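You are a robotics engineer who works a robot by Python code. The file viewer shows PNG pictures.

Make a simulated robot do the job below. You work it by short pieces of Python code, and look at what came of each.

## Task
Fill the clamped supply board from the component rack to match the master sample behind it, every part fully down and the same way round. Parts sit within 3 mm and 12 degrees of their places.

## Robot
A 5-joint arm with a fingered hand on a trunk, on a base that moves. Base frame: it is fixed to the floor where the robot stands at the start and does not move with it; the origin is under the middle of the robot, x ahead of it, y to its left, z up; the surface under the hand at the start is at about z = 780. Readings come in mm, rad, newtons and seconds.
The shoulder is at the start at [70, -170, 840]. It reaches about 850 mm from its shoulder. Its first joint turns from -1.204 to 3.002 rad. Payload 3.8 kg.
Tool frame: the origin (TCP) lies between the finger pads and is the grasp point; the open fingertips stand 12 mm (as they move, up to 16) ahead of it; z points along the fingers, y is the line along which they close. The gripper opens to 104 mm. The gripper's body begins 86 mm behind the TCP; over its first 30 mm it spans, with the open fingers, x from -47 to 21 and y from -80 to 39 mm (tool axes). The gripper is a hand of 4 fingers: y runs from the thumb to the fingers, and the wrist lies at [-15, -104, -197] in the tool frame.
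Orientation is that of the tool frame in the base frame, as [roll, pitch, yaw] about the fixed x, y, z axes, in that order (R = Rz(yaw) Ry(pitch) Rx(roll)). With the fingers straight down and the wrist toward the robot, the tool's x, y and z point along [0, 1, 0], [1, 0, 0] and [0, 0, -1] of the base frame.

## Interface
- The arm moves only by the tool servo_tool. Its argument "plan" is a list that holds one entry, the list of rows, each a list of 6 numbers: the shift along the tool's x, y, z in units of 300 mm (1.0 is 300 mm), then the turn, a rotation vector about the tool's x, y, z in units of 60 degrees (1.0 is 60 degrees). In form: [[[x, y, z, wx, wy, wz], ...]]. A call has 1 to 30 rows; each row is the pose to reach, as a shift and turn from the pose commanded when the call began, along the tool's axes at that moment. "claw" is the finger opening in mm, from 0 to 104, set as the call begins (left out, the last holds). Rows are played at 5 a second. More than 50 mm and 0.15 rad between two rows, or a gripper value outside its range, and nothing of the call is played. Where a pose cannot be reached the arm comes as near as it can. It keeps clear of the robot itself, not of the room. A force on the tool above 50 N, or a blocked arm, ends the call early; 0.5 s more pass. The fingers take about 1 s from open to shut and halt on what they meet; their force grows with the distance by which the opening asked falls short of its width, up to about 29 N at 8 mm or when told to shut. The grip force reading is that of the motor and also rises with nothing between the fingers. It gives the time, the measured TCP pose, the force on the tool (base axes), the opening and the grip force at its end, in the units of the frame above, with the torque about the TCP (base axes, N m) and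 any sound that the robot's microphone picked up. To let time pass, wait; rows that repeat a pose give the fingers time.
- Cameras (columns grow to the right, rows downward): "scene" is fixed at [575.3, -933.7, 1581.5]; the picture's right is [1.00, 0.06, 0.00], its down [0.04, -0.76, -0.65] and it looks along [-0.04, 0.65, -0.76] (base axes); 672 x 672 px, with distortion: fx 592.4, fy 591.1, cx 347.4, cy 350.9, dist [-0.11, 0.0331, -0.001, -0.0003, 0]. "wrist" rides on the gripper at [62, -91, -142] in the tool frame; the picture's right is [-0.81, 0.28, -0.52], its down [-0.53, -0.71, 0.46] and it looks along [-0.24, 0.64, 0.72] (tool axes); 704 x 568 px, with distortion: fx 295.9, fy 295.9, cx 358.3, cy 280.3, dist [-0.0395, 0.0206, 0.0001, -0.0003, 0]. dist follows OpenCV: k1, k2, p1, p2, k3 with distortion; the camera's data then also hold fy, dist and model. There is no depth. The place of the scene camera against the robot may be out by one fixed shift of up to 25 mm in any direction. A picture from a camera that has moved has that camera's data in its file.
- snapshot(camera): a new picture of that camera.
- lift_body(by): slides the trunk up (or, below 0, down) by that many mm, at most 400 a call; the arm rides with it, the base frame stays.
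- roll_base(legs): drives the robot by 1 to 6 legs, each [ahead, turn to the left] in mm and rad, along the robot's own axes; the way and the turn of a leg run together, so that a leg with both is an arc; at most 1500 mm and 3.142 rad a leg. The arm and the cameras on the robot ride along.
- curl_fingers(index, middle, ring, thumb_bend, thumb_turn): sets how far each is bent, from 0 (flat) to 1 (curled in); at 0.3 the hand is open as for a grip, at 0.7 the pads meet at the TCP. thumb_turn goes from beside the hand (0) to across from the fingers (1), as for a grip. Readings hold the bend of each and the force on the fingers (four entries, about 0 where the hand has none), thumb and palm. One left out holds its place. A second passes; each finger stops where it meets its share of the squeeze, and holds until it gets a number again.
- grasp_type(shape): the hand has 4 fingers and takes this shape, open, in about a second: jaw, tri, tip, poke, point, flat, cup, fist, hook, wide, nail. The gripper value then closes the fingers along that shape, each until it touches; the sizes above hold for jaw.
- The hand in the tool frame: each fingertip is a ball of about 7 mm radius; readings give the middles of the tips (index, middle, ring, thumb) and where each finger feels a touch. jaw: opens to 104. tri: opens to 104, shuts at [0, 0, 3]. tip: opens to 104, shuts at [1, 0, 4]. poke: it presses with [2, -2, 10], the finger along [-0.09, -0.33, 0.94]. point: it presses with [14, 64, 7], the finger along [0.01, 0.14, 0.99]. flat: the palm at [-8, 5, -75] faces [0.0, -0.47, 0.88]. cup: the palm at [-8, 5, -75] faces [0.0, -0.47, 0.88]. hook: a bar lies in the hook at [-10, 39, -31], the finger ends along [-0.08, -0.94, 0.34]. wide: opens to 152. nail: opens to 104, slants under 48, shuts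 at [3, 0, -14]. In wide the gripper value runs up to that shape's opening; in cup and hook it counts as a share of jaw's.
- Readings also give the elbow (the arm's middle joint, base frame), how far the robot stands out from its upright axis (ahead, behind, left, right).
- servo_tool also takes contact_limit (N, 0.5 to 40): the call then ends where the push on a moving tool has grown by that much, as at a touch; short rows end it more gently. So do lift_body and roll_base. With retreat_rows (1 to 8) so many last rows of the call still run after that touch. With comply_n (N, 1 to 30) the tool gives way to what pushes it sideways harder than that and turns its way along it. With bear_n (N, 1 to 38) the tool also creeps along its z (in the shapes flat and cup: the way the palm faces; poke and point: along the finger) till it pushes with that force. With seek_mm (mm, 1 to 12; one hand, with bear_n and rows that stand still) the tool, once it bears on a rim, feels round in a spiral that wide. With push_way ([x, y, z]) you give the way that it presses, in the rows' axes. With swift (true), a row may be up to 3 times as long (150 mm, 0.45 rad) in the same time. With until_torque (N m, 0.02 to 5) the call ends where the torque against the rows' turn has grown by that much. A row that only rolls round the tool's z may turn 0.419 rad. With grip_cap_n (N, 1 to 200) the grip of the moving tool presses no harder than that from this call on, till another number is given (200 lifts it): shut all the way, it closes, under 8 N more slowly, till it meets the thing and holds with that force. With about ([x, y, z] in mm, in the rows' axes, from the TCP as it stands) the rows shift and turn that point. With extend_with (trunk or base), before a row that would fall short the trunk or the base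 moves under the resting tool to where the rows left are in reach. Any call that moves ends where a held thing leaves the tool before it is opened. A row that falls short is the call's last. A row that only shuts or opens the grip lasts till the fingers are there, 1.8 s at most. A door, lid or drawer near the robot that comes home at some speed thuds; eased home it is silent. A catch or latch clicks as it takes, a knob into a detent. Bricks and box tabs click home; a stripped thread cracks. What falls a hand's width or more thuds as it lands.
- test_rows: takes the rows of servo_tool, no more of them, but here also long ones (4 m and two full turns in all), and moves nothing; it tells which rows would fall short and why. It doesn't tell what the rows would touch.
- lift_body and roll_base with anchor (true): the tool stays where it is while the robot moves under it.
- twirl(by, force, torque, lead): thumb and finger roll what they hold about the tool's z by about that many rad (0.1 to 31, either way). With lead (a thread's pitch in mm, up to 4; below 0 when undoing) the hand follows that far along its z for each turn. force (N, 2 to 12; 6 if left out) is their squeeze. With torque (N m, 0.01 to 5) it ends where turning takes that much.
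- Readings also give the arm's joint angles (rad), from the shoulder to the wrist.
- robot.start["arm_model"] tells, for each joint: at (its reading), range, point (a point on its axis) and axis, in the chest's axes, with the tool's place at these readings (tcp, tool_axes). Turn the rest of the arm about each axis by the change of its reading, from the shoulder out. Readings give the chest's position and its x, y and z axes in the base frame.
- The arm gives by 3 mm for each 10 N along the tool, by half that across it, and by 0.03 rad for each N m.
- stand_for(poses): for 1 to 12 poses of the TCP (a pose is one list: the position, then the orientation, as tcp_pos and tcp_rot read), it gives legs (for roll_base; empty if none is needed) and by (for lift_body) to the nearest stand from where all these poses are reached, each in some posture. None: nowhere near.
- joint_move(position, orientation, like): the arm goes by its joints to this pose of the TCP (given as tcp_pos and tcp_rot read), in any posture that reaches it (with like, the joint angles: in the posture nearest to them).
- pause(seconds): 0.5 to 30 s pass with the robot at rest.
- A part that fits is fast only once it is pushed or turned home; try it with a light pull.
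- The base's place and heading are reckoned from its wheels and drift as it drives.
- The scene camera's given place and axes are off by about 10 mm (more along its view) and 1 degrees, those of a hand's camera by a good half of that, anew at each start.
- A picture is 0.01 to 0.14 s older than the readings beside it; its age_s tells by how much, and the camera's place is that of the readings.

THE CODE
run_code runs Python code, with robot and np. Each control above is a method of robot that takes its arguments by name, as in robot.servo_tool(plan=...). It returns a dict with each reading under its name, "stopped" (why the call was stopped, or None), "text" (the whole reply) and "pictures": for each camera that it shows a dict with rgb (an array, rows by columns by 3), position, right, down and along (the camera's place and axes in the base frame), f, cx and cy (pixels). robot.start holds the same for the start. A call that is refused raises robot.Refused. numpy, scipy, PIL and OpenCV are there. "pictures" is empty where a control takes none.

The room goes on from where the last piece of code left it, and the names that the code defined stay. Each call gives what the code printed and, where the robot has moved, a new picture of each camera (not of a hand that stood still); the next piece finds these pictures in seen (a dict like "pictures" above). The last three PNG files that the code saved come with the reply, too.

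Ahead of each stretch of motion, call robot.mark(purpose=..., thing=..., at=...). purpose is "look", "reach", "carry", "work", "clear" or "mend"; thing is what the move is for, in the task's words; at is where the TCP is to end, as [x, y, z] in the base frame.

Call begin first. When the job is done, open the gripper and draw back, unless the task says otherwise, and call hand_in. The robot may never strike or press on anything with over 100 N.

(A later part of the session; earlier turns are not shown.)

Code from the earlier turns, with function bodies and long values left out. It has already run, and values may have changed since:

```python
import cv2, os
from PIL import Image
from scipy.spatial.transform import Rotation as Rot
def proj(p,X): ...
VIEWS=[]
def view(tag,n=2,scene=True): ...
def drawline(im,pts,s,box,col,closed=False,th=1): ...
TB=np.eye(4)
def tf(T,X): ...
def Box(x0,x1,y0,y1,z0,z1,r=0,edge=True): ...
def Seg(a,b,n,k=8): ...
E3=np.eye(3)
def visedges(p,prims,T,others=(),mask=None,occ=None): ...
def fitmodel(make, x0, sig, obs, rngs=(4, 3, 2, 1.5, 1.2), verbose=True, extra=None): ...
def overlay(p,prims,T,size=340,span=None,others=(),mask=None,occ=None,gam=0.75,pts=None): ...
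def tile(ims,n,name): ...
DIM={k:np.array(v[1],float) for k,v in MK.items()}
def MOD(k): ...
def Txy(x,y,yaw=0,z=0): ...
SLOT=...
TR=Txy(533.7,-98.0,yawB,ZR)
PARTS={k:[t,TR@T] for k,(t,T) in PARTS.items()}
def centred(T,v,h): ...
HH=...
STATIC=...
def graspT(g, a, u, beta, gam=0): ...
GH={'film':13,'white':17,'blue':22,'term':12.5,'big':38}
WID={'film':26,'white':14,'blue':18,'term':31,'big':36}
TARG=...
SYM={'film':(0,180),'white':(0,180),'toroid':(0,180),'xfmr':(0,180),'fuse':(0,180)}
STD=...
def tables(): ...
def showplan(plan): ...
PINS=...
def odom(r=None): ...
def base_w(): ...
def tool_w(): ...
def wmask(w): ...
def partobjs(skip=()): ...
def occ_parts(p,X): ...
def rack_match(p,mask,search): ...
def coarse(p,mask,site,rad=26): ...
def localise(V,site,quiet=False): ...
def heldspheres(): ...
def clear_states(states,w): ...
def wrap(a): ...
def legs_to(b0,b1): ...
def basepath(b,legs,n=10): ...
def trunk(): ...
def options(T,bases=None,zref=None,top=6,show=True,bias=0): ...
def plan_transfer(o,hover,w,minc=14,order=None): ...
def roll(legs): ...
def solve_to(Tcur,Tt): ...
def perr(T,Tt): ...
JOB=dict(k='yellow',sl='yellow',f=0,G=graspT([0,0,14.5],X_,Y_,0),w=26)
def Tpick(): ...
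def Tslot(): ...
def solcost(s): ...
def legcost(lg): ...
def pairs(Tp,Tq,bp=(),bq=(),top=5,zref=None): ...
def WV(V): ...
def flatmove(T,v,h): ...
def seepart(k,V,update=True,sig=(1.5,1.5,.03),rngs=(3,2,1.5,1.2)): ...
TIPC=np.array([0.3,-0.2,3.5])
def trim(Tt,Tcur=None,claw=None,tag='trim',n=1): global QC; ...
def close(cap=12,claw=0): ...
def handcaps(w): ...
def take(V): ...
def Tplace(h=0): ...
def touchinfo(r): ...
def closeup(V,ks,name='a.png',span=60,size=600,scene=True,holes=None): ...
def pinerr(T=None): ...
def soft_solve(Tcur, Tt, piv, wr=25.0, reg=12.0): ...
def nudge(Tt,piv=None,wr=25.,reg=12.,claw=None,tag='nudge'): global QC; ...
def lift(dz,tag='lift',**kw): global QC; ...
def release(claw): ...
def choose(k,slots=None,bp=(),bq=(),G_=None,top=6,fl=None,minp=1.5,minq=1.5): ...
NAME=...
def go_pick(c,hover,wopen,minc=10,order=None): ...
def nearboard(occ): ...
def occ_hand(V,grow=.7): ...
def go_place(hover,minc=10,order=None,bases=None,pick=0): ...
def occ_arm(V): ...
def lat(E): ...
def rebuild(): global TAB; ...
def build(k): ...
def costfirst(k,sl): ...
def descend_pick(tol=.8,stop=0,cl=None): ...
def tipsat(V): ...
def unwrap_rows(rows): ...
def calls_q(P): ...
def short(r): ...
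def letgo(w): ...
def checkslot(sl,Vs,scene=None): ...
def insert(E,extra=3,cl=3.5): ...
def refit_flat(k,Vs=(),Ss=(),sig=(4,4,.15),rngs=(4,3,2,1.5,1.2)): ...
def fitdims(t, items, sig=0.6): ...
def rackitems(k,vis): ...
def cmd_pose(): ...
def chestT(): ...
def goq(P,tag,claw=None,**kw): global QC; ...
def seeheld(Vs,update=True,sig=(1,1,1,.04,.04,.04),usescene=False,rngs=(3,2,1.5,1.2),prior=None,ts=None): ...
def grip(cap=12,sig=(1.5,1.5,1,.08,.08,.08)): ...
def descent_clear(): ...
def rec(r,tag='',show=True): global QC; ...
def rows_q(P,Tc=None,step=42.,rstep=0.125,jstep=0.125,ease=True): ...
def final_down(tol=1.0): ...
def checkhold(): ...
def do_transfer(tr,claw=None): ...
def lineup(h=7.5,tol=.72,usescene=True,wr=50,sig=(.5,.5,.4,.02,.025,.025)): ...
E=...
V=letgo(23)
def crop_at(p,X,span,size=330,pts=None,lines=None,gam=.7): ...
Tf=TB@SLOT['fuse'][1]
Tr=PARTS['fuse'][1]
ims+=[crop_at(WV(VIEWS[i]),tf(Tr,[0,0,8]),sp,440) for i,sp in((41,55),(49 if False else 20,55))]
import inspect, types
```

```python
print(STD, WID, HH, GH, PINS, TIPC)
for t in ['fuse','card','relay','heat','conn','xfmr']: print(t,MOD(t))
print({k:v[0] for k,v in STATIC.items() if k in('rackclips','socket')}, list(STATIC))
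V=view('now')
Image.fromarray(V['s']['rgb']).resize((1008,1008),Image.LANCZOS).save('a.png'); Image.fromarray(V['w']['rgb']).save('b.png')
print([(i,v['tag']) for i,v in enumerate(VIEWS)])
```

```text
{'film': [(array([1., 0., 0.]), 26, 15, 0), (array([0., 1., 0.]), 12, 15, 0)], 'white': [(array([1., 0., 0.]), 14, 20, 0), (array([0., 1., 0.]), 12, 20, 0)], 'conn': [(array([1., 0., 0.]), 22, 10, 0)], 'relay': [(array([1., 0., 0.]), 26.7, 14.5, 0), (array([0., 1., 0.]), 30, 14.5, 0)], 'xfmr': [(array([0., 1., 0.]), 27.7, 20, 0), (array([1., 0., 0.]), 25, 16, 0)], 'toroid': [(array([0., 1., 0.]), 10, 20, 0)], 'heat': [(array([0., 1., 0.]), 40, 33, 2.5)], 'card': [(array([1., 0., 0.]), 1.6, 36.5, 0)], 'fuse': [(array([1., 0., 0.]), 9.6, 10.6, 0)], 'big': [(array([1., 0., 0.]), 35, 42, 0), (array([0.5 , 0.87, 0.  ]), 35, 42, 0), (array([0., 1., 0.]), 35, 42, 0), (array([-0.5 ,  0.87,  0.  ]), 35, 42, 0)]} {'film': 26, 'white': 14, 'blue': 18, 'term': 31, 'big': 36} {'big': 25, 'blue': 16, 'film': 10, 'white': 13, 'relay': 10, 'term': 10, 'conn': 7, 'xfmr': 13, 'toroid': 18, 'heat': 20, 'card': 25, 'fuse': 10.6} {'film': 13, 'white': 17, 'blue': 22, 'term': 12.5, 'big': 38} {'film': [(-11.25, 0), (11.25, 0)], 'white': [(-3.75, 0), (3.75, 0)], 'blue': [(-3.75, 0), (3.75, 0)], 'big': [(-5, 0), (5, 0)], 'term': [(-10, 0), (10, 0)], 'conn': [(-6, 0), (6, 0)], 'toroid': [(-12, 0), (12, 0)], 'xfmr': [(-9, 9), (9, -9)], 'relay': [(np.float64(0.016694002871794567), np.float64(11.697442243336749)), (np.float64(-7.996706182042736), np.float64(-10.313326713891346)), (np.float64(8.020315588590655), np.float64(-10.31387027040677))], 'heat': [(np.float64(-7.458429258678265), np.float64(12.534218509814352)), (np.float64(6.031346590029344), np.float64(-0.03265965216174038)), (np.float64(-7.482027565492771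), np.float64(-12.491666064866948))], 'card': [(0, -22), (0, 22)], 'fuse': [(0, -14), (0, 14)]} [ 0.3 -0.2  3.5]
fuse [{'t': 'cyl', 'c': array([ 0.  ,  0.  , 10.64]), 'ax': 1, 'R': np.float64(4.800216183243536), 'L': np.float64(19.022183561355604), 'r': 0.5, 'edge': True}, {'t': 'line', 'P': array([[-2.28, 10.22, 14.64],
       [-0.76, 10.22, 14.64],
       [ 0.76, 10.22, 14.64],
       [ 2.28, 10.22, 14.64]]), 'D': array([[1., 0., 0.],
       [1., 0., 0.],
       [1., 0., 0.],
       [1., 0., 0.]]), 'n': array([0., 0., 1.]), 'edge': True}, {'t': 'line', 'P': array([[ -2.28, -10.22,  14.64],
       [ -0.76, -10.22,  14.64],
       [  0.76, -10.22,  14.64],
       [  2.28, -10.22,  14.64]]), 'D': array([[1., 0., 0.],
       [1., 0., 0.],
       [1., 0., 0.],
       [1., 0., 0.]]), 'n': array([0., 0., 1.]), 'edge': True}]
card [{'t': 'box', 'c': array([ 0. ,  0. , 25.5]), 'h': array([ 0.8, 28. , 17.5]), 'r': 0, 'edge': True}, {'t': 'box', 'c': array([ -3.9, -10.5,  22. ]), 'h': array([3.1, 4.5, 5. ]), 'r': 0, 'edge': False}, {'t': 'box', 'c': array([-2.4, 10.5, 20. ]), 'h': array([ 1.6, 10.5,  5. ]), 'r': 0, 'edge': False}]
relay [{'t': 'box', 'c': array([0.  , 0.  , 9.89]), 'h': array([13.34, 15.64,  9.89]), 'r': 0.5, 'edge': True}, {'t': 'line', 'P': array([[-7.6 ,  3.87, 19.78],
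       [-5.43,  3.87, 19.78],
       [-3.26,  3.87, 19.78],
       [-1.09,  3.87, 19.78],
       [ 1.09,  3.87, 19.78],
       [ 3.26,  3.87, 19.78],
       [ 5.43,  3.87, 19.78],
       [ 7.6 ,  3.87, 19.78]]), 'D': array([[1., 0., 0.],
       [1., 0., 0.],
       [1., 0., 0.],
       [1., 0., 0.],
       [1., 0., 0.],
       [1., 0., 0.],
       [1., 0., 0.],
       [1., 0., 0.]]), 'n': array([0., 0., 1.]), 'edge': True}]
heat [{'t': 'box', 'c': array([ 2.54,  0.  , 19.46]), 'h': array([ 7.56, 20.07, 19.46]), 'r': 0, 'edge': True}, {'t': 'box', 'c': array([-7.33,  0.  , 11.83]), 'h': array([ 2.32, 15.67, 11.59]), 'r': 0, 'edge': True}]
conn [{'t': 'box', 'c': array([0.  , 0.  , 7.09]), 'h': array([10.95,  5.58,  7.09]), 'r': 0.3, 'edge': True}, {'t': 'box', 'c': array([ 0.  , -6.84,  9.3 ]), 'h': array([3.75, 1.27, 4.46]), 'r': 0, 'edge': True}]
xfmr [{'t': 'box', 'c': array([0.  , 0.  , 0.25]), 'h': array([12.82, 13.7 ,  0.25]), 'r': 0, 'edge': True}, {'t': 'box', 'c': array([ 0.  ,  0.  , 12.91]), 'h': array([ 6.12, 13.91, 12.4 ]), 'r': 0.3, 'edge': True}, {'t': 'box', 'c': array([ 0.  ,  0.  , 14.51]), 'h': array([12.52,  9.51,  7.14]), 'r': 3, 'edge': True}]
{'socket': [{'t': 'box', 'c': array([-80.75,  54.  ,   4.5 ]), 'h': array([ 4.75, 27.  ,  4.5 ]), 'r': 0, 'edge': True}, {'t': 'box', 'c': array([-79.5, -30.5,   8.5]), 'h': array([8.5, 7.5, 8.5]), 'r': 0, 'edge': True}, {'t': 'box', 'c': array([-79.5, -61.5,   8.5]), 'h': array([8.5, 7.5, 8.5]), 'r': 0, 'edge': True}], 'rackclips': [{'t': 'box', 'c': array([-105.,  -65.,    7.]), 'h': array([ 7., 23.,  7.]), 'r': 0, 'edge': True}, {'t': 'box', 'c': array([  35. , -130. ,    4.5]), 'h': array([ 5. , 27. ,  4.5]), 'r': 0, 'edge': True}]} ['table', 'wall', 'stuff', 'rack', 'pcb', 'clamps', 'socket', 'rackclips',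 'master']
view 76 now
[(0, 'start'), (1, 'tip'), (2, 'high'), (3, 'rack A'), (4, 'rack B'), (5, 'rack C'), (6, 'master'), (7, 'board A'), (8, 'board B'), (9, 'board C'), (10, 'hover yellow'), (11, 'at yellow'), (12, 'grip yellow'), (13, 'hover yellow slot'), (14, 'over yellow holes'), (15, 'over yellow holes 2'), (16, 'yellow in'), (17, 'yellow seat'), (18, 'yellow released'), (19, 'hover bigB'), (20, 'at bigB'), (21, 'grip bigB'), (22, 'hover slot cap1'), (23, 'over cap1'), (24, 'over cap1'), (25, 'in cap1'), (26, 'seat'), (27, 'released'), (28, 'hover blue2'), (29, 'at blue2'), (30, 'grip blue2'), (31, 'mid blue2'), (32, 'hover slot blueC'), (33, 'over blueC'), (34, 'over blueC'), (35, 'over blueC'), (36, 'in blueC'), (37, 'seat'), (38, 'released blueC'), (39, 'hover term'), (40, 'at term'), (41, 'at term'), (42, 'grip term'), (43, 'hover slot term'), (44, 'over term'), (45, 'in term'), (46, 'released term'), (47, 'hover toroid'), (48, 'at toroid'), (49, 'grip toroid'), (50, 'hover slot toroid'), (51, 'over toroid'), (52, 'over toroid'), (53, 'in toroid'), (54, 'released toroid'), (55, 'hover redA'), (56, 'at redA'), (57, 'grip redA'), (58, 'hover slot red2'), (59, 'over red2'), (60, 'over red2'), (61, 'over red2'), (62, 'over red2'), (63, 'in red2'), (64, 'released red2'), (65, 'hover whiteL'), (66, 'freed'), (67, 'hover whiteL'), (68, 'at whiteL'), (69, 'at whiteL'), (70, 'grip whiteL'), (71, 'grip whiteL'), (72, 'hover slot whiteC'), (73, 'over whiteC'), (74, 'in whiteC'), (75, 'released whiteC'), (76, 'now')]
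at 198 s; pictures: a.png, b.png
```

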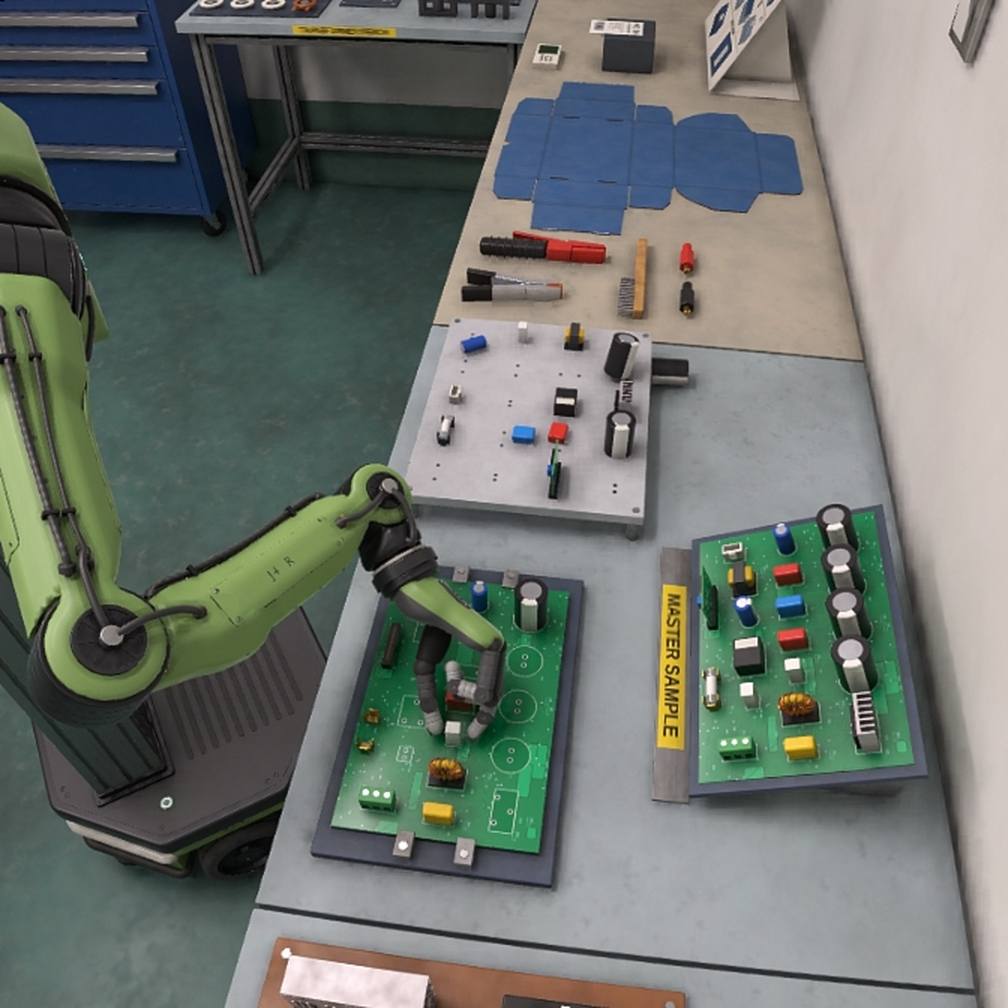

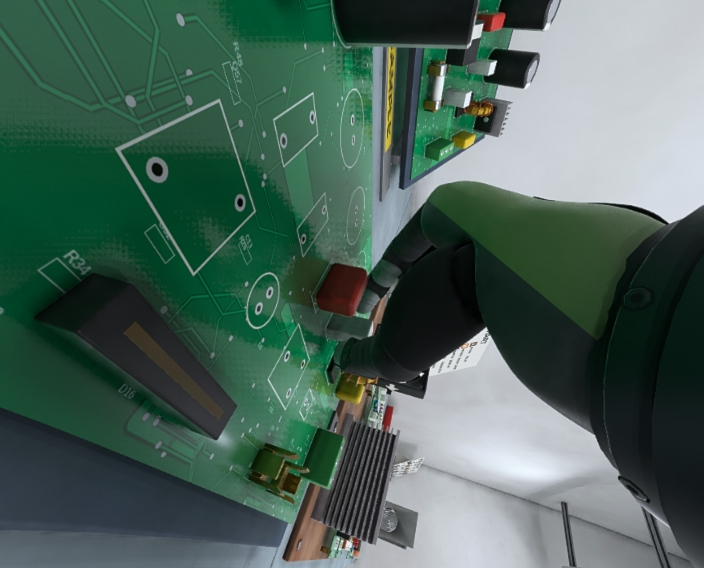

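```python
PARTS['fuse'][1]=TR@Txy(-105,-65,0,0)
X=tf(PARTS['fuse'][1],[0,0,10.6]); c=[]
for i,v in enumerate(VIEWS):
    if 'T' not in v: continue
    p=WV(v); d=np.linalg.norm(X-p['position']); u=proj(p,X)[0]
    if (X-p['position'])@np.array(p['along'])>30 and 25<u[0]<680 and 25<u[1]<545 and not occ_hand(v)(p,X[None])[0]: c.append((d,i))
c.sort(); print([(int(d),i) for d,i in c[:14]])
ims=[crop_at(WV(VIEWS[i]),X,int(296*32/d),330) for d,i in c[:8]]
tile(ims,4,'a.png')
X2=tf(TB@SLOT['fuse'][1],[0,0,9]); c2=[]
for i,v in enumerate(VIEWS):
    if 'T' not in v: continue
    p=WV(v); d=np.linalg.norm(X2-p['position']); u=proj(p,X2)[0]
    if (X2-p['position'])@np.array(p['along'])>30 and 25<u[0]<680 and 25<u[1]<545 and not occ_hand(v)(p,X2[None])[0]: c2.append((d,i))
c2.sort(); print([(int(d),i) for d,i in c2[:14]])
tile([crop_at(WV(VIEWS[i]),X2,int(296*32/d),330) for d,i in c2[:16:2]],4,'b.png')
ch=choose('fuse',['fuse'],minp=-5,minq=-5)
```

```text
[(225, 12), (225, 11), (227, 69), (227, 71), (227, 70), (236, 68), (330, 67)]
[(301, 37), (301, 36), (301, 38), (304, 34), (305, 33), (306, 35), (327, 32), (418, 4)]
0 c12.9 (0, 1, -20) fuse f0 clr rack 14.1 / pcb 14.1 | [ -62. -231.] h48 [-0.44  0.61  2.19 -1.16  1.45] z1287 -> [ -62. -231.] h18 [-0.86  1.31  1.71 -0.11  1.81] z1287
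1 c13.9 (0, 1, 0) fuse f0 clr rack 14.2 / pcb 14.2 | [ -62. -231.] h57 [-0.4   0.7   2.26 -1.64  1.4 ] z1268 -> [ -62. -231.] h18 [-0.95  1.52  1.98 -0.63  1.82] z1264
2 c14.9 (0, -1, 30) fuse f180 clr rack 11.8 / pcb 11.8 | [ -62. -231.] h45 [-0.93  2.18  1.76  0.87 -0.02] z1162 -> [ -62. -231.] h18 [-0.42  0.91  2.18 -1.46  0.72] z1220
3 c16.8 (0, 1, 15) fuse f0 clr rack 13.3 / pcb 13.3 | [ -62. -231.] h72 [-0.55  0.75  2.05 -1.67  1.58] z1337 -> [ -62. -231.] h21 [-0.5   0.77  1.76 -0.87  0.85] z1358
4 c17.0 (0, 1, 30) fuse f0 clr rack 11.8 / pcb 11.8 | [ -62. -231.] h78 [-0.49  0.72  1.93 -1.87  1.45] z1341 -> [ -62. -231.] h21 [-0.53  0.99  2.16 -1.41  0.87] z1233
5 c19.6 (0, -1, 15) fuse f180 clr rack 13.3 / pcb 13.3 | [ -62. -231.] h45 [-1.01  2.38  1.72  0.88  0.19] z1175 -> [ -62. -231.] h21 [-0.5   0.77  1.76 -0.87  0.85] z1358
at 198 s; pictures: a.png, b.png
```

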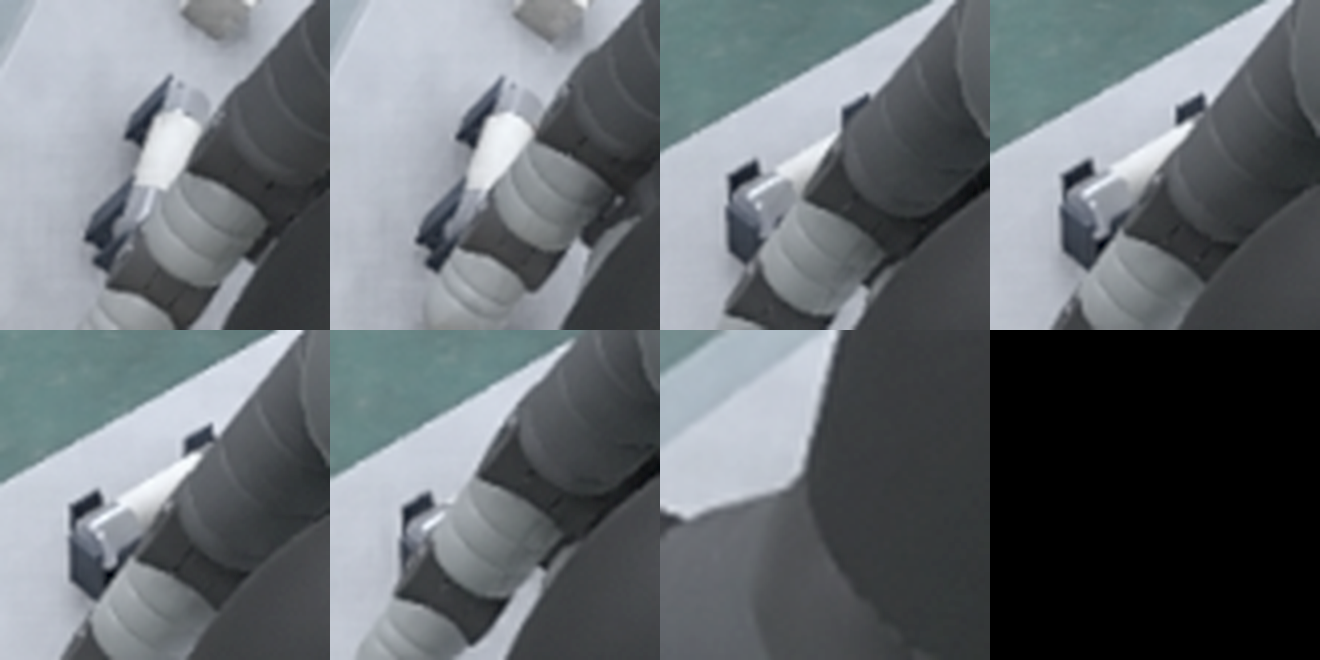

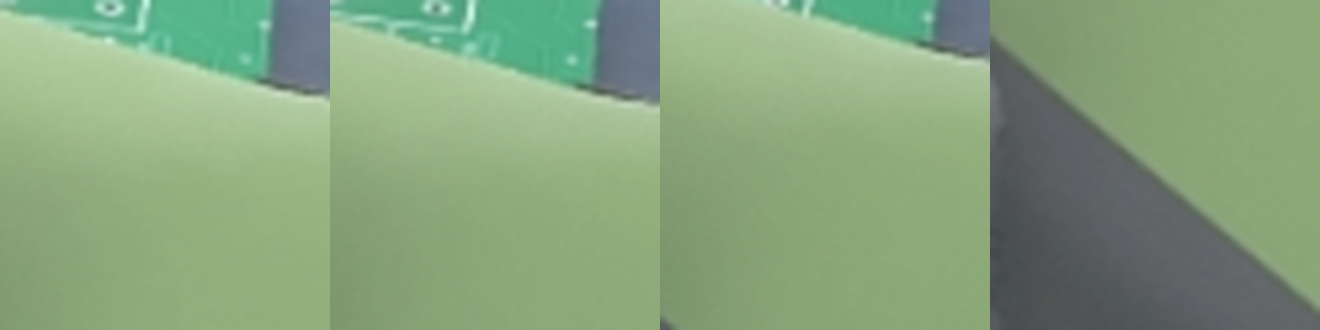

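```python
def bestviews(X,n=14,lo=0):
    c=[]
    for i,v in enumerate(VIEWS):
        if 'T' not in v or i<lo: continue
        p=WV(v); d=np.linalg.norm(X-p['position']); u=proj(p,X)[0]
        if (X-p['position'])@np.array(p['along'])>30 and 25<u[0]<680 and 25<u[1]<545 and occ_hand(v)(p,X[None])[0]: c.append((d,i))
    c.sort(); print([(int(d),i) for d,i in c[:n]]); return c
c=bestviews(X,30); c2=bestviews(X2,30)
def uniq(c,n=8):
    out=[]
    for d,i in c:
        if all(np.linalg.norm(np.array(WV(VIEWS[i])['position'])-WV(VIEWS[j])['position'])>25 for _,j in out): out.append((d,i))
    return out[:n]
cu=uniq(c); cu2=uniq(c2); print(cu,cu2)
tile([crop_at(WV(VIEWS[i]),X,int(296*32/d),330) for d,i in cu],4,'a.png')
tile([crop_at(WV(VIEWS[i]),X2,int(296*32/d),330) for d,i in cu2],4,'b.png')
```

```text
[(189, 21), (189, 20), (190, 42), (190, 41), (200, 40), (223, 19), (254, 10), (255, 39), (272, 30), (272, 29), (282, 4), (283, 28), (362, 5), (392, 31), (533, 51), (533, 54), (533, 53), (534, 52), (551, 50), (814, 2)]
[(117, 46), (118, 45), (120, 44), (128, 43), (147, 18), (148, 16), (148, 17), (156, 15), (157, 14), (165, 75), (165, 74), (168, 73), (172, 54), (172, 53), (175, 52), (176, 51), (192, 13), (199, 64), (199, 63), (200, 60), (200, 62), (200, 61), (201, 59), (202, 72), (225, 58), (235, 50), (318, 7), (407, 5)]
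[(np.float64(189.1705703354358), 21), (np.float64(190.08536282177457), 42), (np.float64(223.60091797302596), 19), (np.float64(254.1603729029875), 10), (np.float64(255.61045099020788), 39), (np.float64(272.6776790711245), 30), (np.float64(282.03791026356396), 4), (np.float64(283.7704899889079), 28)] [(np.float64(117.96673843737385), 46), (np.float64(128.34015174152987), 43), (np.float64(147.88163939936027), 18), (np.float64(165.45678639882726), 75), (np.float64(172.11649521188485), 54), (np.float64(192.1476728152315), 13), (np.float64(199.16182924547786), 64), (np.float64(202.13221416959357), 72)]
at 198 s; pictures: a.png, b.png
```

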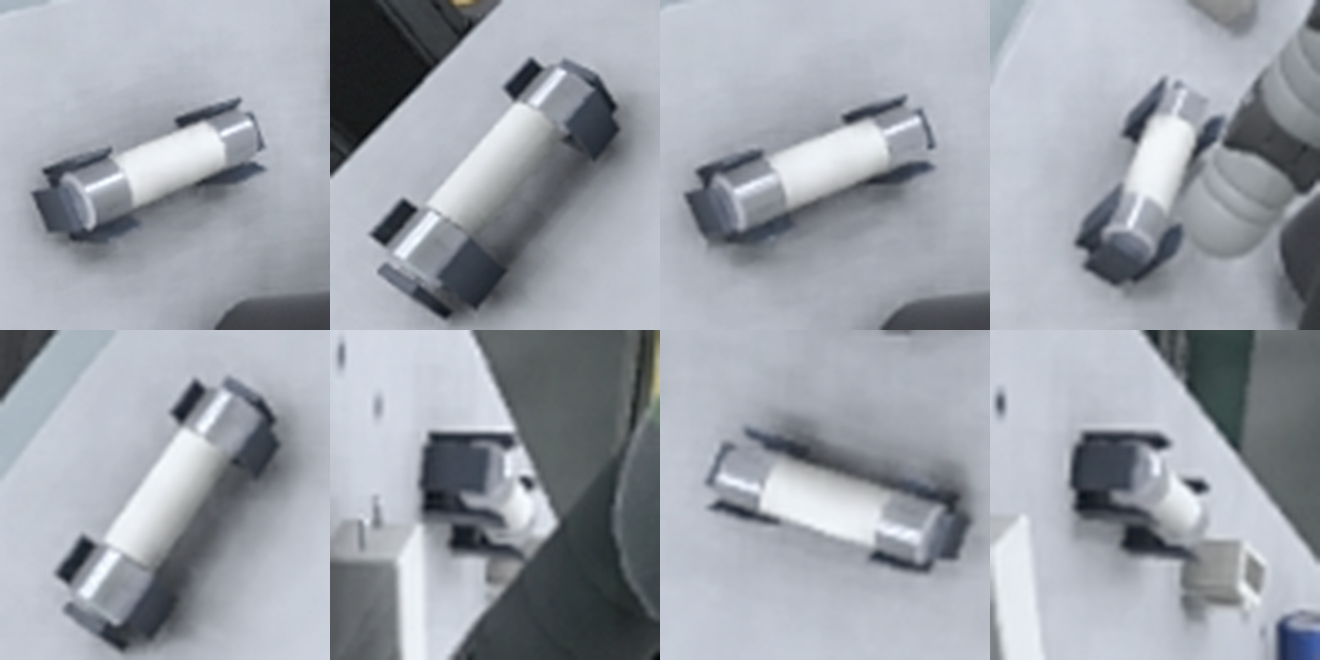

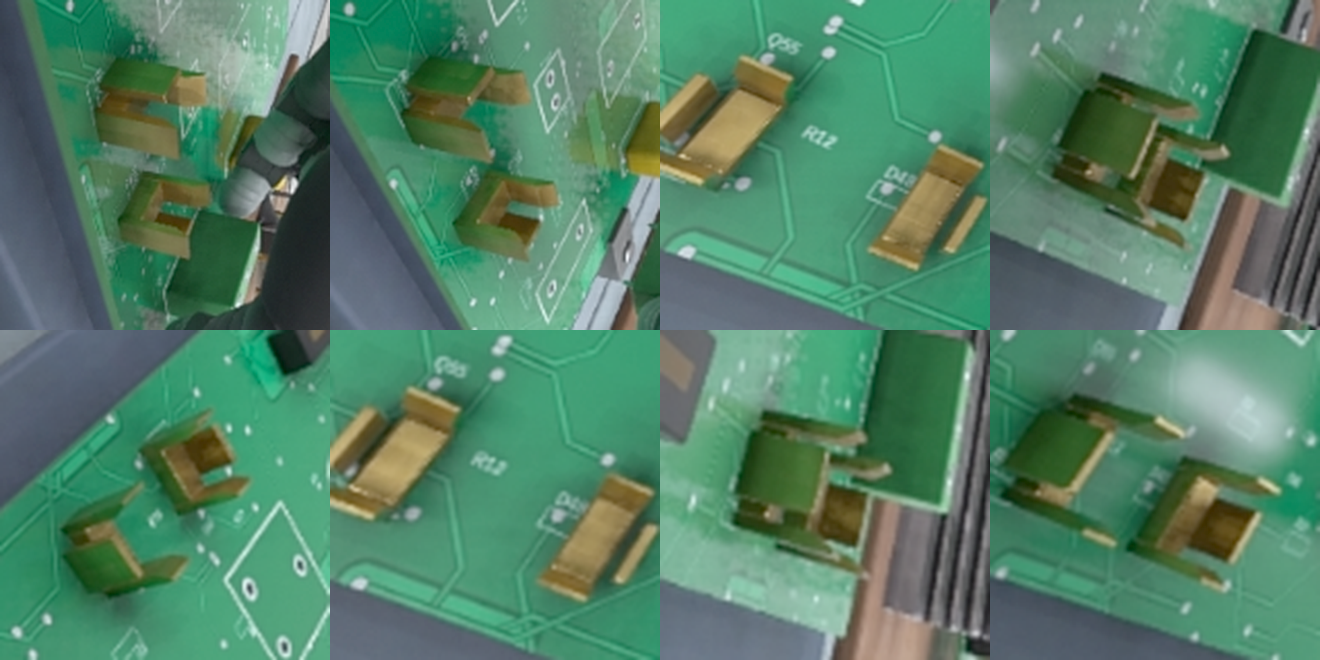

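```python
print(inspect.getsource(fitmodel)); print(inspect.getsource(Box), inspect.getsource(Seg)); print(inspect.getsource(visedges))
def m_clip(d):
    yc,hy,xw,hw,xf,zf,ye,he,wx=d; P=[]
    for s in(1,-1):
        for u in(1,-1):
            P.append(Box([u*xw,s*yc,hw/2],[.6,hy,hw/2]))
            P.append(Seg([u*xf,s*yc-hy,zf],[u*xf,s*yc+hy,zf]))
        P.append(Box([0,s*ye,he/2],[wx,.6,he/2]))
    return P
try:
    d0=np.array([15,3.5,6.5,12,8,17,21,11,4]); Tf=TB@SLOT['fuse'][1]
    tile([overlay(WV(VIEWS[i]),m_clip(d0),Tf,440,span=int(296*32/d)) for d,i in cu2[:8] if i not in(43,64)],3,'a.png')
except Exception as e: print('err',e)
```

```text
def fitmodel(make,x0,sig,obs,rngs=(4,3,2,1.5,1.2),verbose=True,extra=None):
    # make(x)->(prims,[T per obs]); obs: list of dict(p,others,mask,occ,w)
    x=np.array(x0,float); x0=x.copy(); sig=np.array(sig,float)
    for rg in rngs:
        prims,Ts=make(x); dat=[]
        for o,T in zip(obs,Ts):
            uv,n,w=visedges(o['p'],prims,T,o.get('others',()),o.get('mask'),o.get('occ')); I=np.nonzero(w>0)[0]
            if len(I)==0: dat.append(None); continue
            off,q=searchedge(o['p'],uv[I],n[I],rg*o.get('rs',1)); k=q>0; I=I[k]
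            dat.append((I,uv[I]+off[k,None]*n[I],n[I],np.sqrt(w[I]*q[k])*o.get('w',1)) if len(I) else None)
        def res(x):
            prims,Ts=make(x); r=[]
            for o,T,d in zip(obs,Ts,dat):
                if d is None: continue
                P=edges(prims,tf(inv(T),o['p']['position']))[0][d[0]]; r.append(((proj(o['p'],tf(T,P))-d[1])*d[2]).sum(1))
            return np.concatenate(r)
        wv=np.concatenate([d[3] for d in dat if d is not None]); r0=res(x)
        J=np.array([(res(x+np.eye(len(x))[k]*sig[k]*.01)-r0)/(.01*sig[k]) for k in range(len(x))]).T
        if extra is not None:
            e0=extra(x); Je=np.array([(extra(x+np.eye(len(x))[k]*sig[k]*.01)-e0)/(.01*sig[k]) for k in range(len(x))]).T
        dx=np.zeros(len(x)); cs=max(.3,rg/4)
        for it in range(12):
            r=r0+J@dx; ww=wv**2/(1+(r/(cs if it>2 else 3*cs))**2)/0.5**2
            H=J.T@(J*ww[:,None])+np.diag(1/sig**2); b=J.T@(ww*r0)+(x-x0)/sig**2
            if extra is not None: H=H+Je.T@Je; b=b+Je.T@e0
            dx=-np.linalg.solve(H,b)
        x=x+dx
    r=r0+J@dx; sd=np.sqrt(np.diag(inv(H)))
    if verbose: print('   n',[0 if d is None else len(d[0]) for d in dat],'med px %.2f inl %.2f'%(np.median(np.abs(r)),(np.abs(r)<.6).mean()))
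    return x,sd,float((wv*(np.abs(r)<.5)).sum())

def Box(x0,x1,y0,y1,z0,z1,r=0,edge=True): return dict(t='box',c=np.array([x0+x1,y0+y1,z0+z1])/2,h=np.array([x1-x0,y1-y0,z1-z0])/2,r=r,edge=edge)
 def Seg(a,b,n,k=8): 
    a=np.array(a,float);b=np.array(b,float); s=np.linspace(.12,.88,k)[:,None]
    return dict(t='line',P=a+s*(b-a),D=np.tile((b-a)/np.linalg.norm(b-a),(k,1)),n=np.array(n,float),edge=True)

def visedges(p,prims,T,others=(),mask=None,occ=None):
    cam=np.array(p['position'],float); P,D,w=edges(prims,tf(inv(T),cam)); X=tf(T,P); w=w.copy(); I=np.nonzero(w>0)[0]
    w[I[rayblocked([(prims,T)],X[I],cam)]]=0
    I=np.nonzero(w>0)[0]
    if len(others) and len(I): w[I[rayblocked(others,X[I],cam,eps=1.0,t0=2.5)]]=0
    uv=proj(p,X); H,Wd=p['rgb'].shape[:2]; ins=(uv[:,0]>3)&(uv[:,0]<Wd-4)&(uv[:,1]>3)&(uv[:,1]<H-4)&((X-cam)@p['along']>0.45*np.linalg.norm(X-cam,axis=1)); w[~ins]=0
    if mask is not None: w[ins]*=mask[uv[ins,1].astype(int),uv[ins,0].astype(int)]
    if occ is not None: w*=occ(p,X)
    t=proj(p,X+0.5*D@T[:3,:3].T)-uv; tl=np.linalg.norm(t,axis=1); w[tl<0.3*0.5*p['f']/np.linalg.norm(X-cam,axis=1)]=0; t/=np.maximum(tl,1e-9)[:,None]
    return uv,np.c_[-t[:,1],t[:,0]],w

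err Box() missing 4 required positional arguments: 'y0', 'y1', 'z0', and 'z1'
at 198 s; pictures: none, as the robot has not moved
```

```python
def m_clip(d):
    yc,hy,xw,hw,xf,zf,ye,he,wx=d; P=[]
    for s in(1,-1):
        for u in(1,-1):
            P.append(Box(u*xw-.6,u*xw+.6,s*yc-hy,s*yc+hy,0,hw))
            P.append(Seg([u*xf,s*yc-hy,zf],[u*xf,s*yc+hy,zf],[0,0,1]))
            for e in(-1,1): P.append(Seg([u*xw,s*yc+e*hy,hw],[u*xf,s*yc+e*hy,zf],[0,e,0],4))
        P.append(Box(-wx,wx,s*ye-.6,s*ye+.6,0,he))
    return P
d0=np.array([15,3.5,6.5,12,8,17,21,11,4]); Tf=TB@SLOT['fuse'][1]
vs=[46,18,75,54,13,72,64,43]
obs=[dict(p=WV(VIEWS[i]),occ=occ_hand(VIEWS[i],2)) for i in vs]
x,sd,_=fitmodel(lambda x:(m_clip(x[2:]),[Tf@Txy(x[0],x[1],0,0)]*len(obs)),np.r_[0,0,d0],np.r_[1,1,np.ones(9)*1.5],obs,(4,3,2,1.5,1.2,1.2))
print(x,sd); dC=x[2:]; xC=x[:2]
tile([overlay(WV(VIEWS[i]),m_clip(dC),Tf@Txy(x[0],x[1],0,0),440,span=int(296*30/np.linalg.norm(X2-WV(VIEWS[i])['position']))) for i in vs[:6]],3,'a.png')
# fuse on rack
vs2=[21,42,19,39,4,10]; Tr=PARTS['fuse'][1]
obs2=[dict(p=WV(VIEWS[i]),occ=occ_hand(VIEWS[i],2),others=[(m_clip(dC),Tr)]) for i in vs2]
x2,sd2,_=fitmodel(lambda x:(MOD('fuse'),[centred(Tr,np.r_[x[:3],x[3],0,x[4]],10.6)]*len(obs2)),np.zeros(5),(1.5,1.5,1.5,.03,.03),obs2,(3,2,1.5,1.2,1.2)); print(x2,sd2)
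Tn=centred(Tr,np.r_[x2[:3],x2[3],0,x2[4]],10.6)
tile([overlay(WV(VIEWS[i]),MOD('fuse')+m_clip(dC),Tn,440,span=int(296*30/np.linalg.norm(X-WV(VIEWS[i])['position']))) for i in vs2],3,'b.png')
```

```text
n [253, 167, 224, 290, 149, 227, 170, 255] med px 0.36 inl 0.73
[ 0.04 -0.25 14.56  3.76  6.51 14.51  7.65 15.16 20.69 11.66  3.94] [0.01 0.03 0.04 0.04 0.02 0.05 0.02 0.04 0.04 0.04 0.03]
   n [51, 35, 52, 37, 52, 46] med px 0.30 inl 0.81
[-0.48 -0.35 -0.1   0.02  0.  ] [0.04 0.07 0.11 0.01 0.  ]
at 198 s; pictures: a.png, b.png
```

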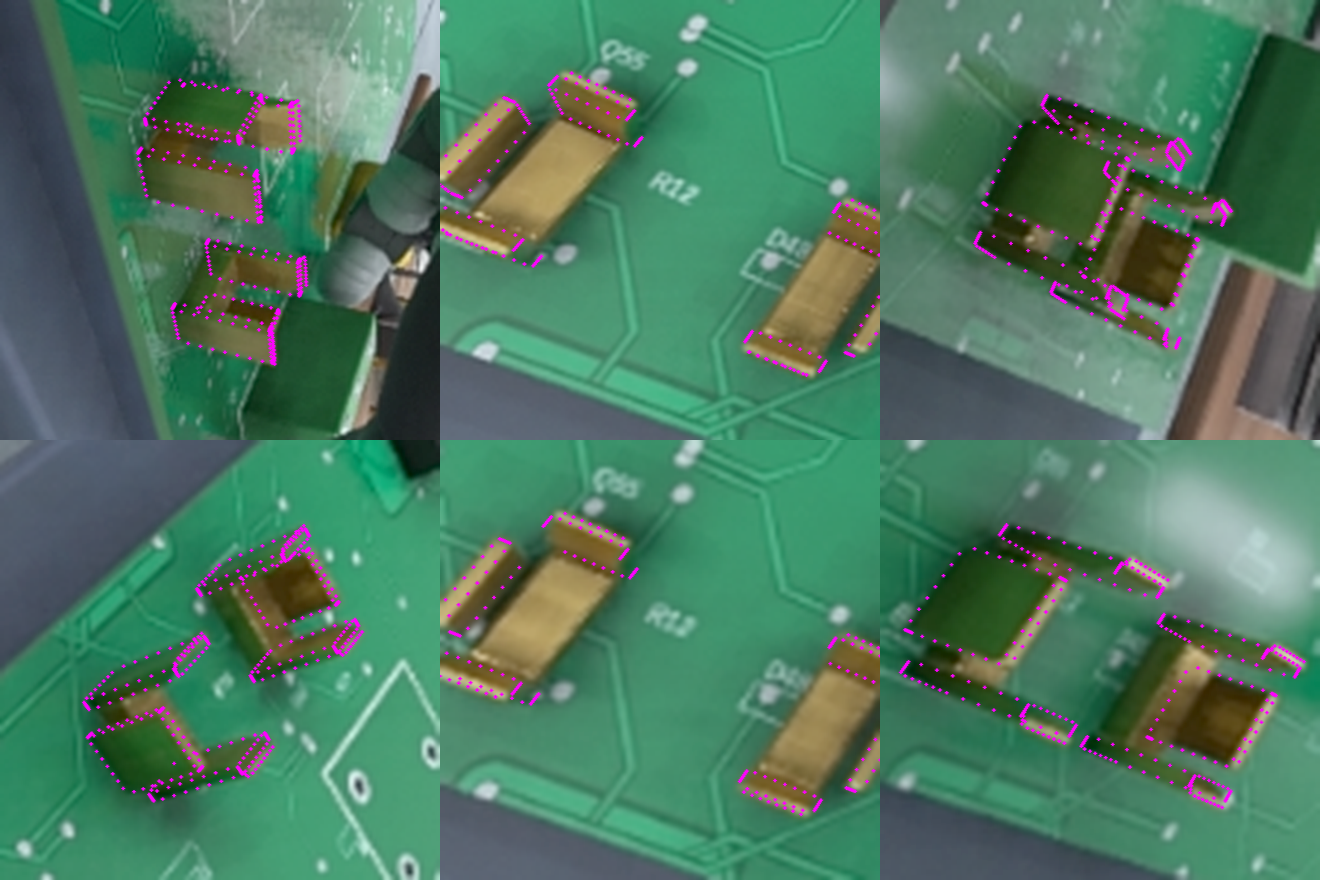

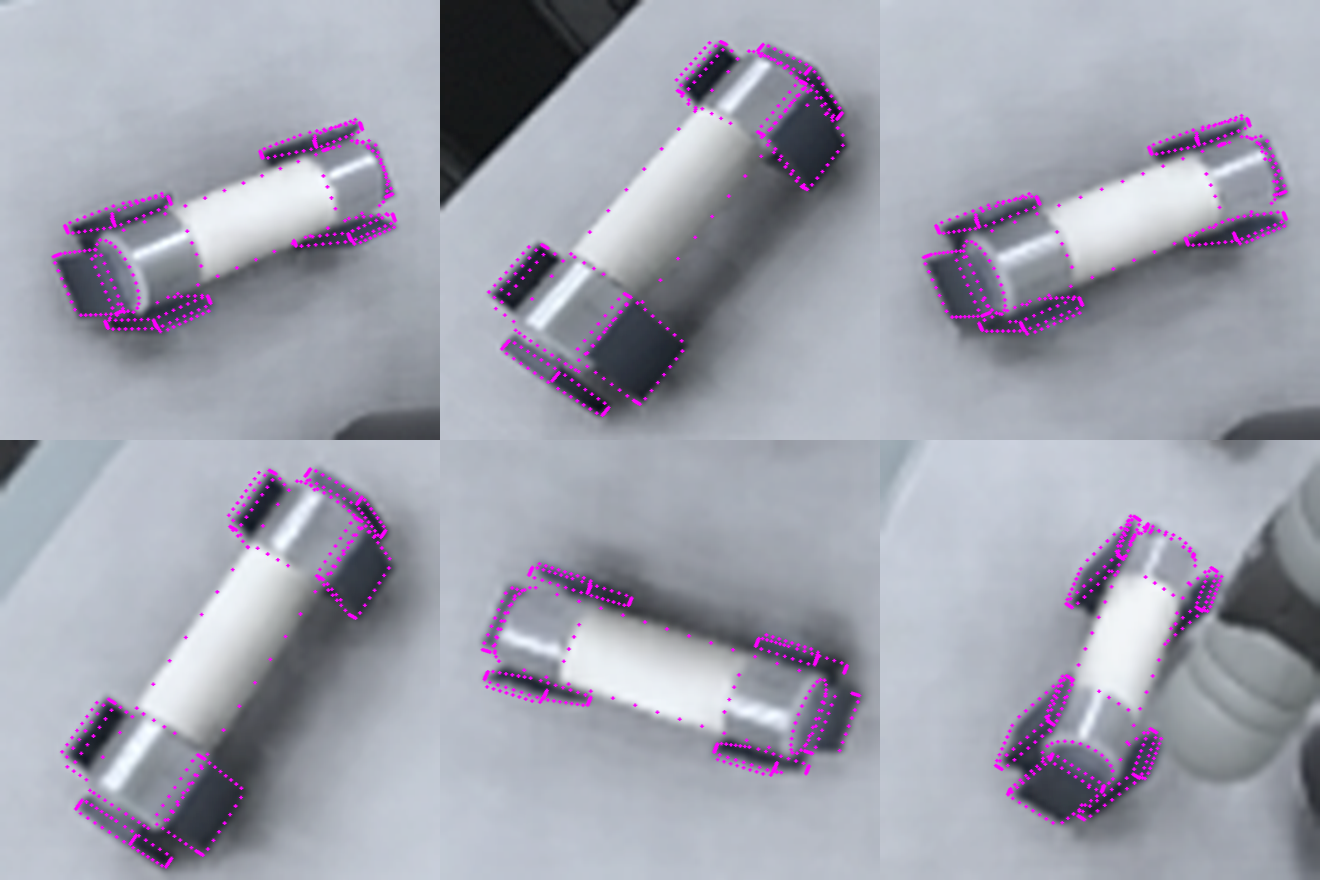

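```python
SLOT['fuse']=(SLOT['fuse'][0],SLOT['fuse'][1]@Txy(0.03,-.2,0,0)) if isinstance(SLOT['fuse'],tuple) else [SLOT['fuse'][0],SLOT['fuse'][1]@Txy(0.03,-.2,0,0)]
Tr0=TR@Txy(-105.1,-65.1,0,0); PARTS['fuse'][1]=TR@Txy(-105.45,-65.35,0,0)
def clipboxes():
    P=[]
    for s in(1,-1):
        for u in(1,-1): P.append(Box(min(u*5.9,u*8),max(u*5.9,u*8),min(s*10.8,s*18.3),max(s*10.8,s*18.3),0,15.5))
        P.append(Box(-4,4,min(s*20.1,s*21.3),max(s*20.1,s*21.3),0,11.7)); P.append(Box(-5.9,5.9,min(s*10.8,s*18.3),max(s*10.8,s*18.3),0,5.5))
    return P
STATIC['socket']=(STATIC['socket'][0][:1],STATIC['socket'][1]); STATIC['rackclips']=(STATIC['rackclips'][0][1:],STATIC['rackclips'][1])
STATIC['bclips']=(clipboxes(),TB@SLOT['fuse'][1]); STATIC['rclips']=(clipboxes(),Tr0)
a=np.array([1.,0,0]); G_=[((sg,b,oy),graspT([0,oy,10.6],sg*a,np.cross(E3[2],sg*a),b),9.6) for sg in(1,-1) for b in(-20,-10,0,10) for oy in(-1,0,1)]
ch=choose('fuse',['fuse'],G_=G_,minp=-5,minq=-5,top=14)
```

```text
0 c15.2 (1, -20, 1) fuse f0 clr rclips 5.0 / bclips 4.6 | [ -62. -231.] h48 [-0.44  0.61  2.19 -1.17  1.44] z1286 -> [ -62. -231.] h18 [-0.86  1.31  1.72 -0.11  1.81] z1287
1 c15.3 (1, -10, 0) fuse f0 clr rclips 4.7 / bclips 4.7 | [ -62. -231.] h54 [-0.47  0.71  2.24 -1.4   1.51] z1279 -> [ -62. -231.] h18 [-0.89  1.39  1.84 -0.36  1.79] z1281
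2 c15.3 (1, -10, 1) fuse f0 clr rclips 4.9 / bclips 4.5 | [ -62. -231.] h54 [-0.46  0.7   2.24 -1.4   1.5 ] z1279 -> [ -62. -231.] h18 [-0.89  1.39  1.85 -0.37  1.79] z1280
3 c15.3 (1, -20, 0) fuse f0 clr rclips 4.7 / bclips 4.7 | [ -62. -231.] h48 [-0.44  0.61  2.19 -1.17  1.45] z1286 -> [ -62. -231.] h18 [-0.86  1.31  1.71 -0.1   1.81] z1287
4 c16.1 (1, -10, -1) fuse f0 clr rclips 4.0 / bclips 3.9 | [ -62. -231.] h54 [-0.47  0.71  2.24 -1.39  1.51] z1280 -> [ -62. -231.] h18 [-0.89  1.39  1.84 -0.36  1.79] z1281
5 c16.1 (1, -20, -1) fuse f0 clr rclips 3.9 / bclips 3.9 | [ -62. -231.] h48 [-0.45  0.62  2.19 -1.16  1.45] z1287 -> [ -62. -231.] h18 [-0.86  1.31  1.71 -0.1   1.81] z1288
6 c16.2 (1, 0, 0) fuse f0 clr rclips 4.8 / bclips 4.8 | [ -62. -231.] h57 [-0.4   0.7   2.27 -1.64  1.41] z1268 -> [ -62. -231.] h18 [-0.95  1.52  1.98 -0.63  1.82] z1264
7 c16.4 (1, 0, 1) fuse f0 clr rclips 4.9 / bclips 4.5 | [ -62. -231.] h57 [-0.39  0.7   2.27 -1.65  1.4 ] z1267 -> [ -62. -231.] h18 [-0.95  1.53  1.98 -0.63  1.83] z1263
8 c17.0 (1, 0, -1) fuse f0 clr rclips 4.0 / bclips 4.0 | [ -62. -231.] h57 [-0.4   0.7   2.27 -1.64  1.41] z1269 -> [ -62. -231.] h18 [-0.95  1.52  1.97 -0.62  1.82] z1264
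9 c18.7 (1, 10, 0) fuse f0 clr rclips 4.9 / bclips 4.9 | [ -62. -231.] h63 [-0.41  0.73  2.22 -1.79  1.41] z1277 -> [ -62. -231.] h21 [-1.02  1.59  2.05 -0.87  1.84] z1260
10 c19.5 (1, 10, -1) fuse f0 clr rclips 4.1 / bclips 4.1 | [ -62. -231.] h63 [-0.42  0.73  2.22 -1.78  1.41] z1278 -> [ -62. -231.] h21 [-1.02  1.58  2.05 -0.86  1.84] z1260
11 c19.8 (1, 10, 1) fuse f0 clr rclips 4.8 / bclips 4.4 | [ -62. -231.] h63 [-0.41  0.73  2.22 -1.79  1.41] z1276 -> [ -62. -231.] h24 [-0.95  1.38  2.   -0.84  1.67] z1282
12 c21.1 (-1, 10, 0) fuse f180 clr rclips 4.8 / bclips 4.9 | [ -62. -231.] h45 [-1.04  2.45  1.69  0.89  0.26] z1180 -> [ -62. -231.] h21 [-1.02  1.59  2.05 -0.87  1.84] z1260
13 c21.9 (-1, 10, 1) fuse f180 clr rclips 4.0 / bclips 4.1 | [ -62. -231.] h45 [-1.04  2.45  1.69  0.89  0.26] z1178 -> [ -62. -231.] h21 [-1.02  1.58  2.05 -0.86  1.84] z1260
at 198 s; pictures: none, as the robot has not moved
```

```python
ch=choose('fuse',['fuse'],G_=[((1,-18,.5),graspT([0,.5,10.4],a,np.cross(E3[2],a),-18),9.6)],minp=-5,minq=-5)
V=go_pick(ch[0],30,22); seepart('fuse',V,False); closeup(V,['fuse'],span=70)
```

```text
0 c14.9 (1, -18, 0.5) fuse f0 clr rclips 5.1 / bclips 5.0 | [ -62. -231.] h51 [-0.49  0.7   2.23 -1.22  1.56] z1280 -> [ -62. -231.] h18 [-0.87  1.33  1.74 -0.16  1.81] z1286
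transfer: trunk +153 to 1310, hover 30, order ba, clear (19.7, 'rclips', 40) rows 12 max tcp z 973
lift t=200 tcp=[474.7, -546.1, 972.2] F=[-0.5, 0.3, -0.3] w=21.4
roll t=202 tcp=[542.6, -370.2, 973.0] F=[-0.2, 0.4, 0.1] w=21.4
arm t=205 tcp=[418.2, -167.4, 871.7] F=[1.1, 0.0, -0.4] w=21.4
view 77 hover fuse
loc: rack 15 board 3 med 0.09 px; shift [-1.1  2.6 -0.3] rot [0.04 0.1  0.39] tcp [ 424.7 -164.8  871.3]
err mm [-0.27 -6.51 31.38] deg [ 0.15  0.08 -0.29]
fuse seen off by [-0.26  0.16] -0.7 deg sd [0.22 0.11]
at 205 s; pictures: scene, wrist, a.png
```

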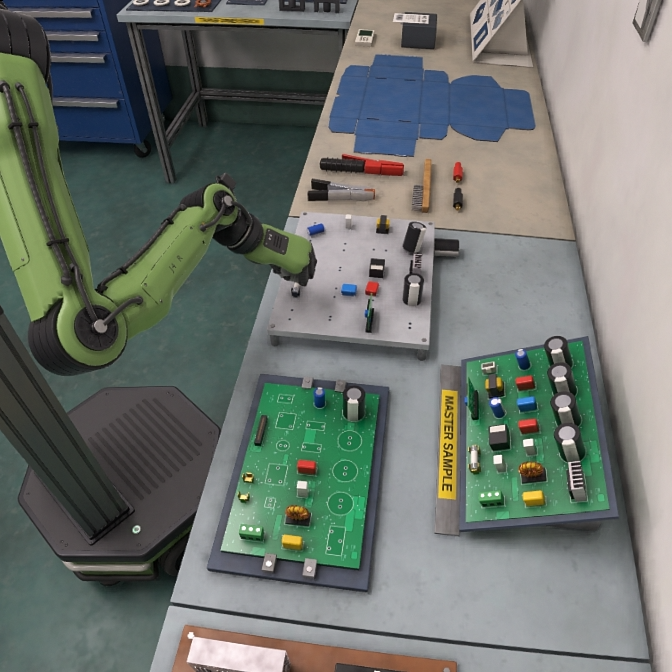

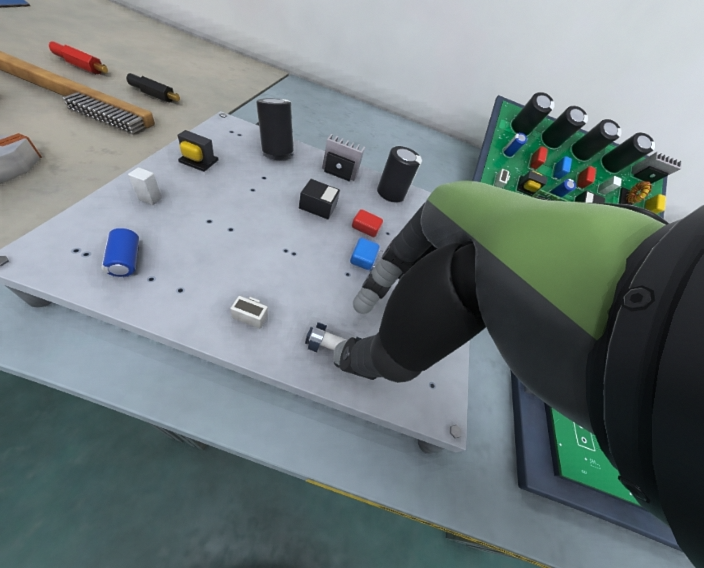

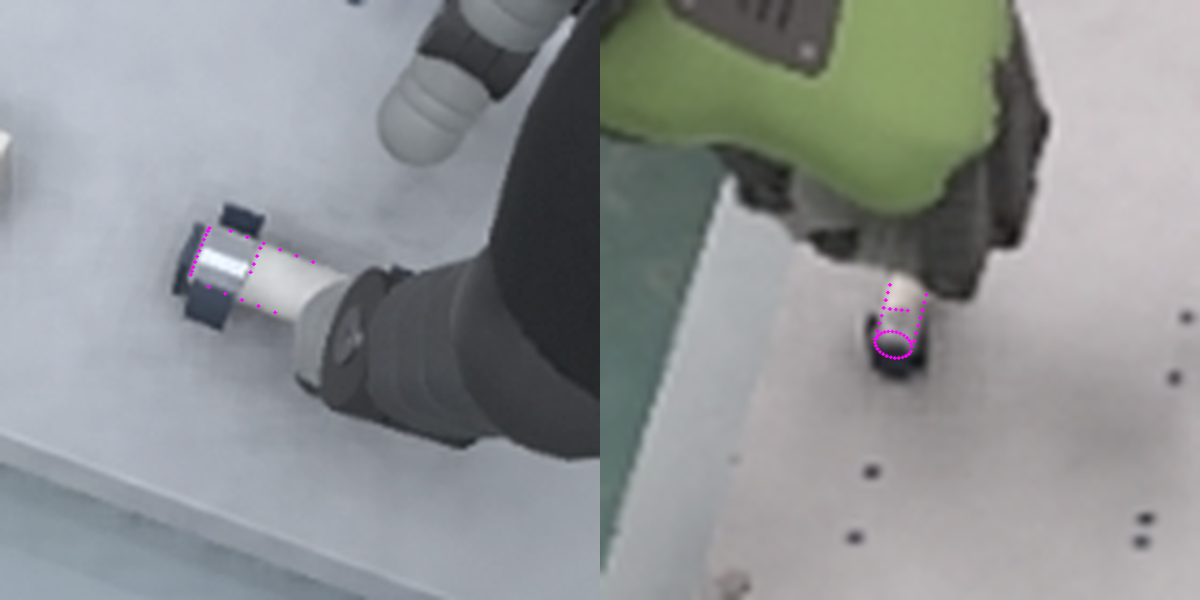

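```python
V=descend_pick(stop=0,cl=3); closeup(V,['fuse'],span=60)
```

```text
nudge dq [25.1, -24.5, 1.4, -18.5, -34.6] got [28.0, -25.0, 1.0, -21.0, -33.0] dz -33.5 F [-0.6, -0.3, 0.3] 
down t=208 tcp=[419.8, -160.7, 840.4] F=[0.7, -0.4, 0.1] w=21.4
view 78 at fuse
loc: rack 13 board 0 med 0.06 px; shift [0.  1.  0.9] rot [ 0.11  0.07 -0.02] tcp [ 425.4 -158.   840.7]
err mm [0.48 0.27 0.76] deg [ 0.05  0.07 -0.25]
   tips in part frame [[18.6, 0.5, 11.4], [-18.2, -0.1, 11.7]] above rack [11.4 11.7] ff [0.0, 0.1, 0.0, 0.0, 0.1, 0.0]
at 208 s; pictures: scene, wrist, a.png
```

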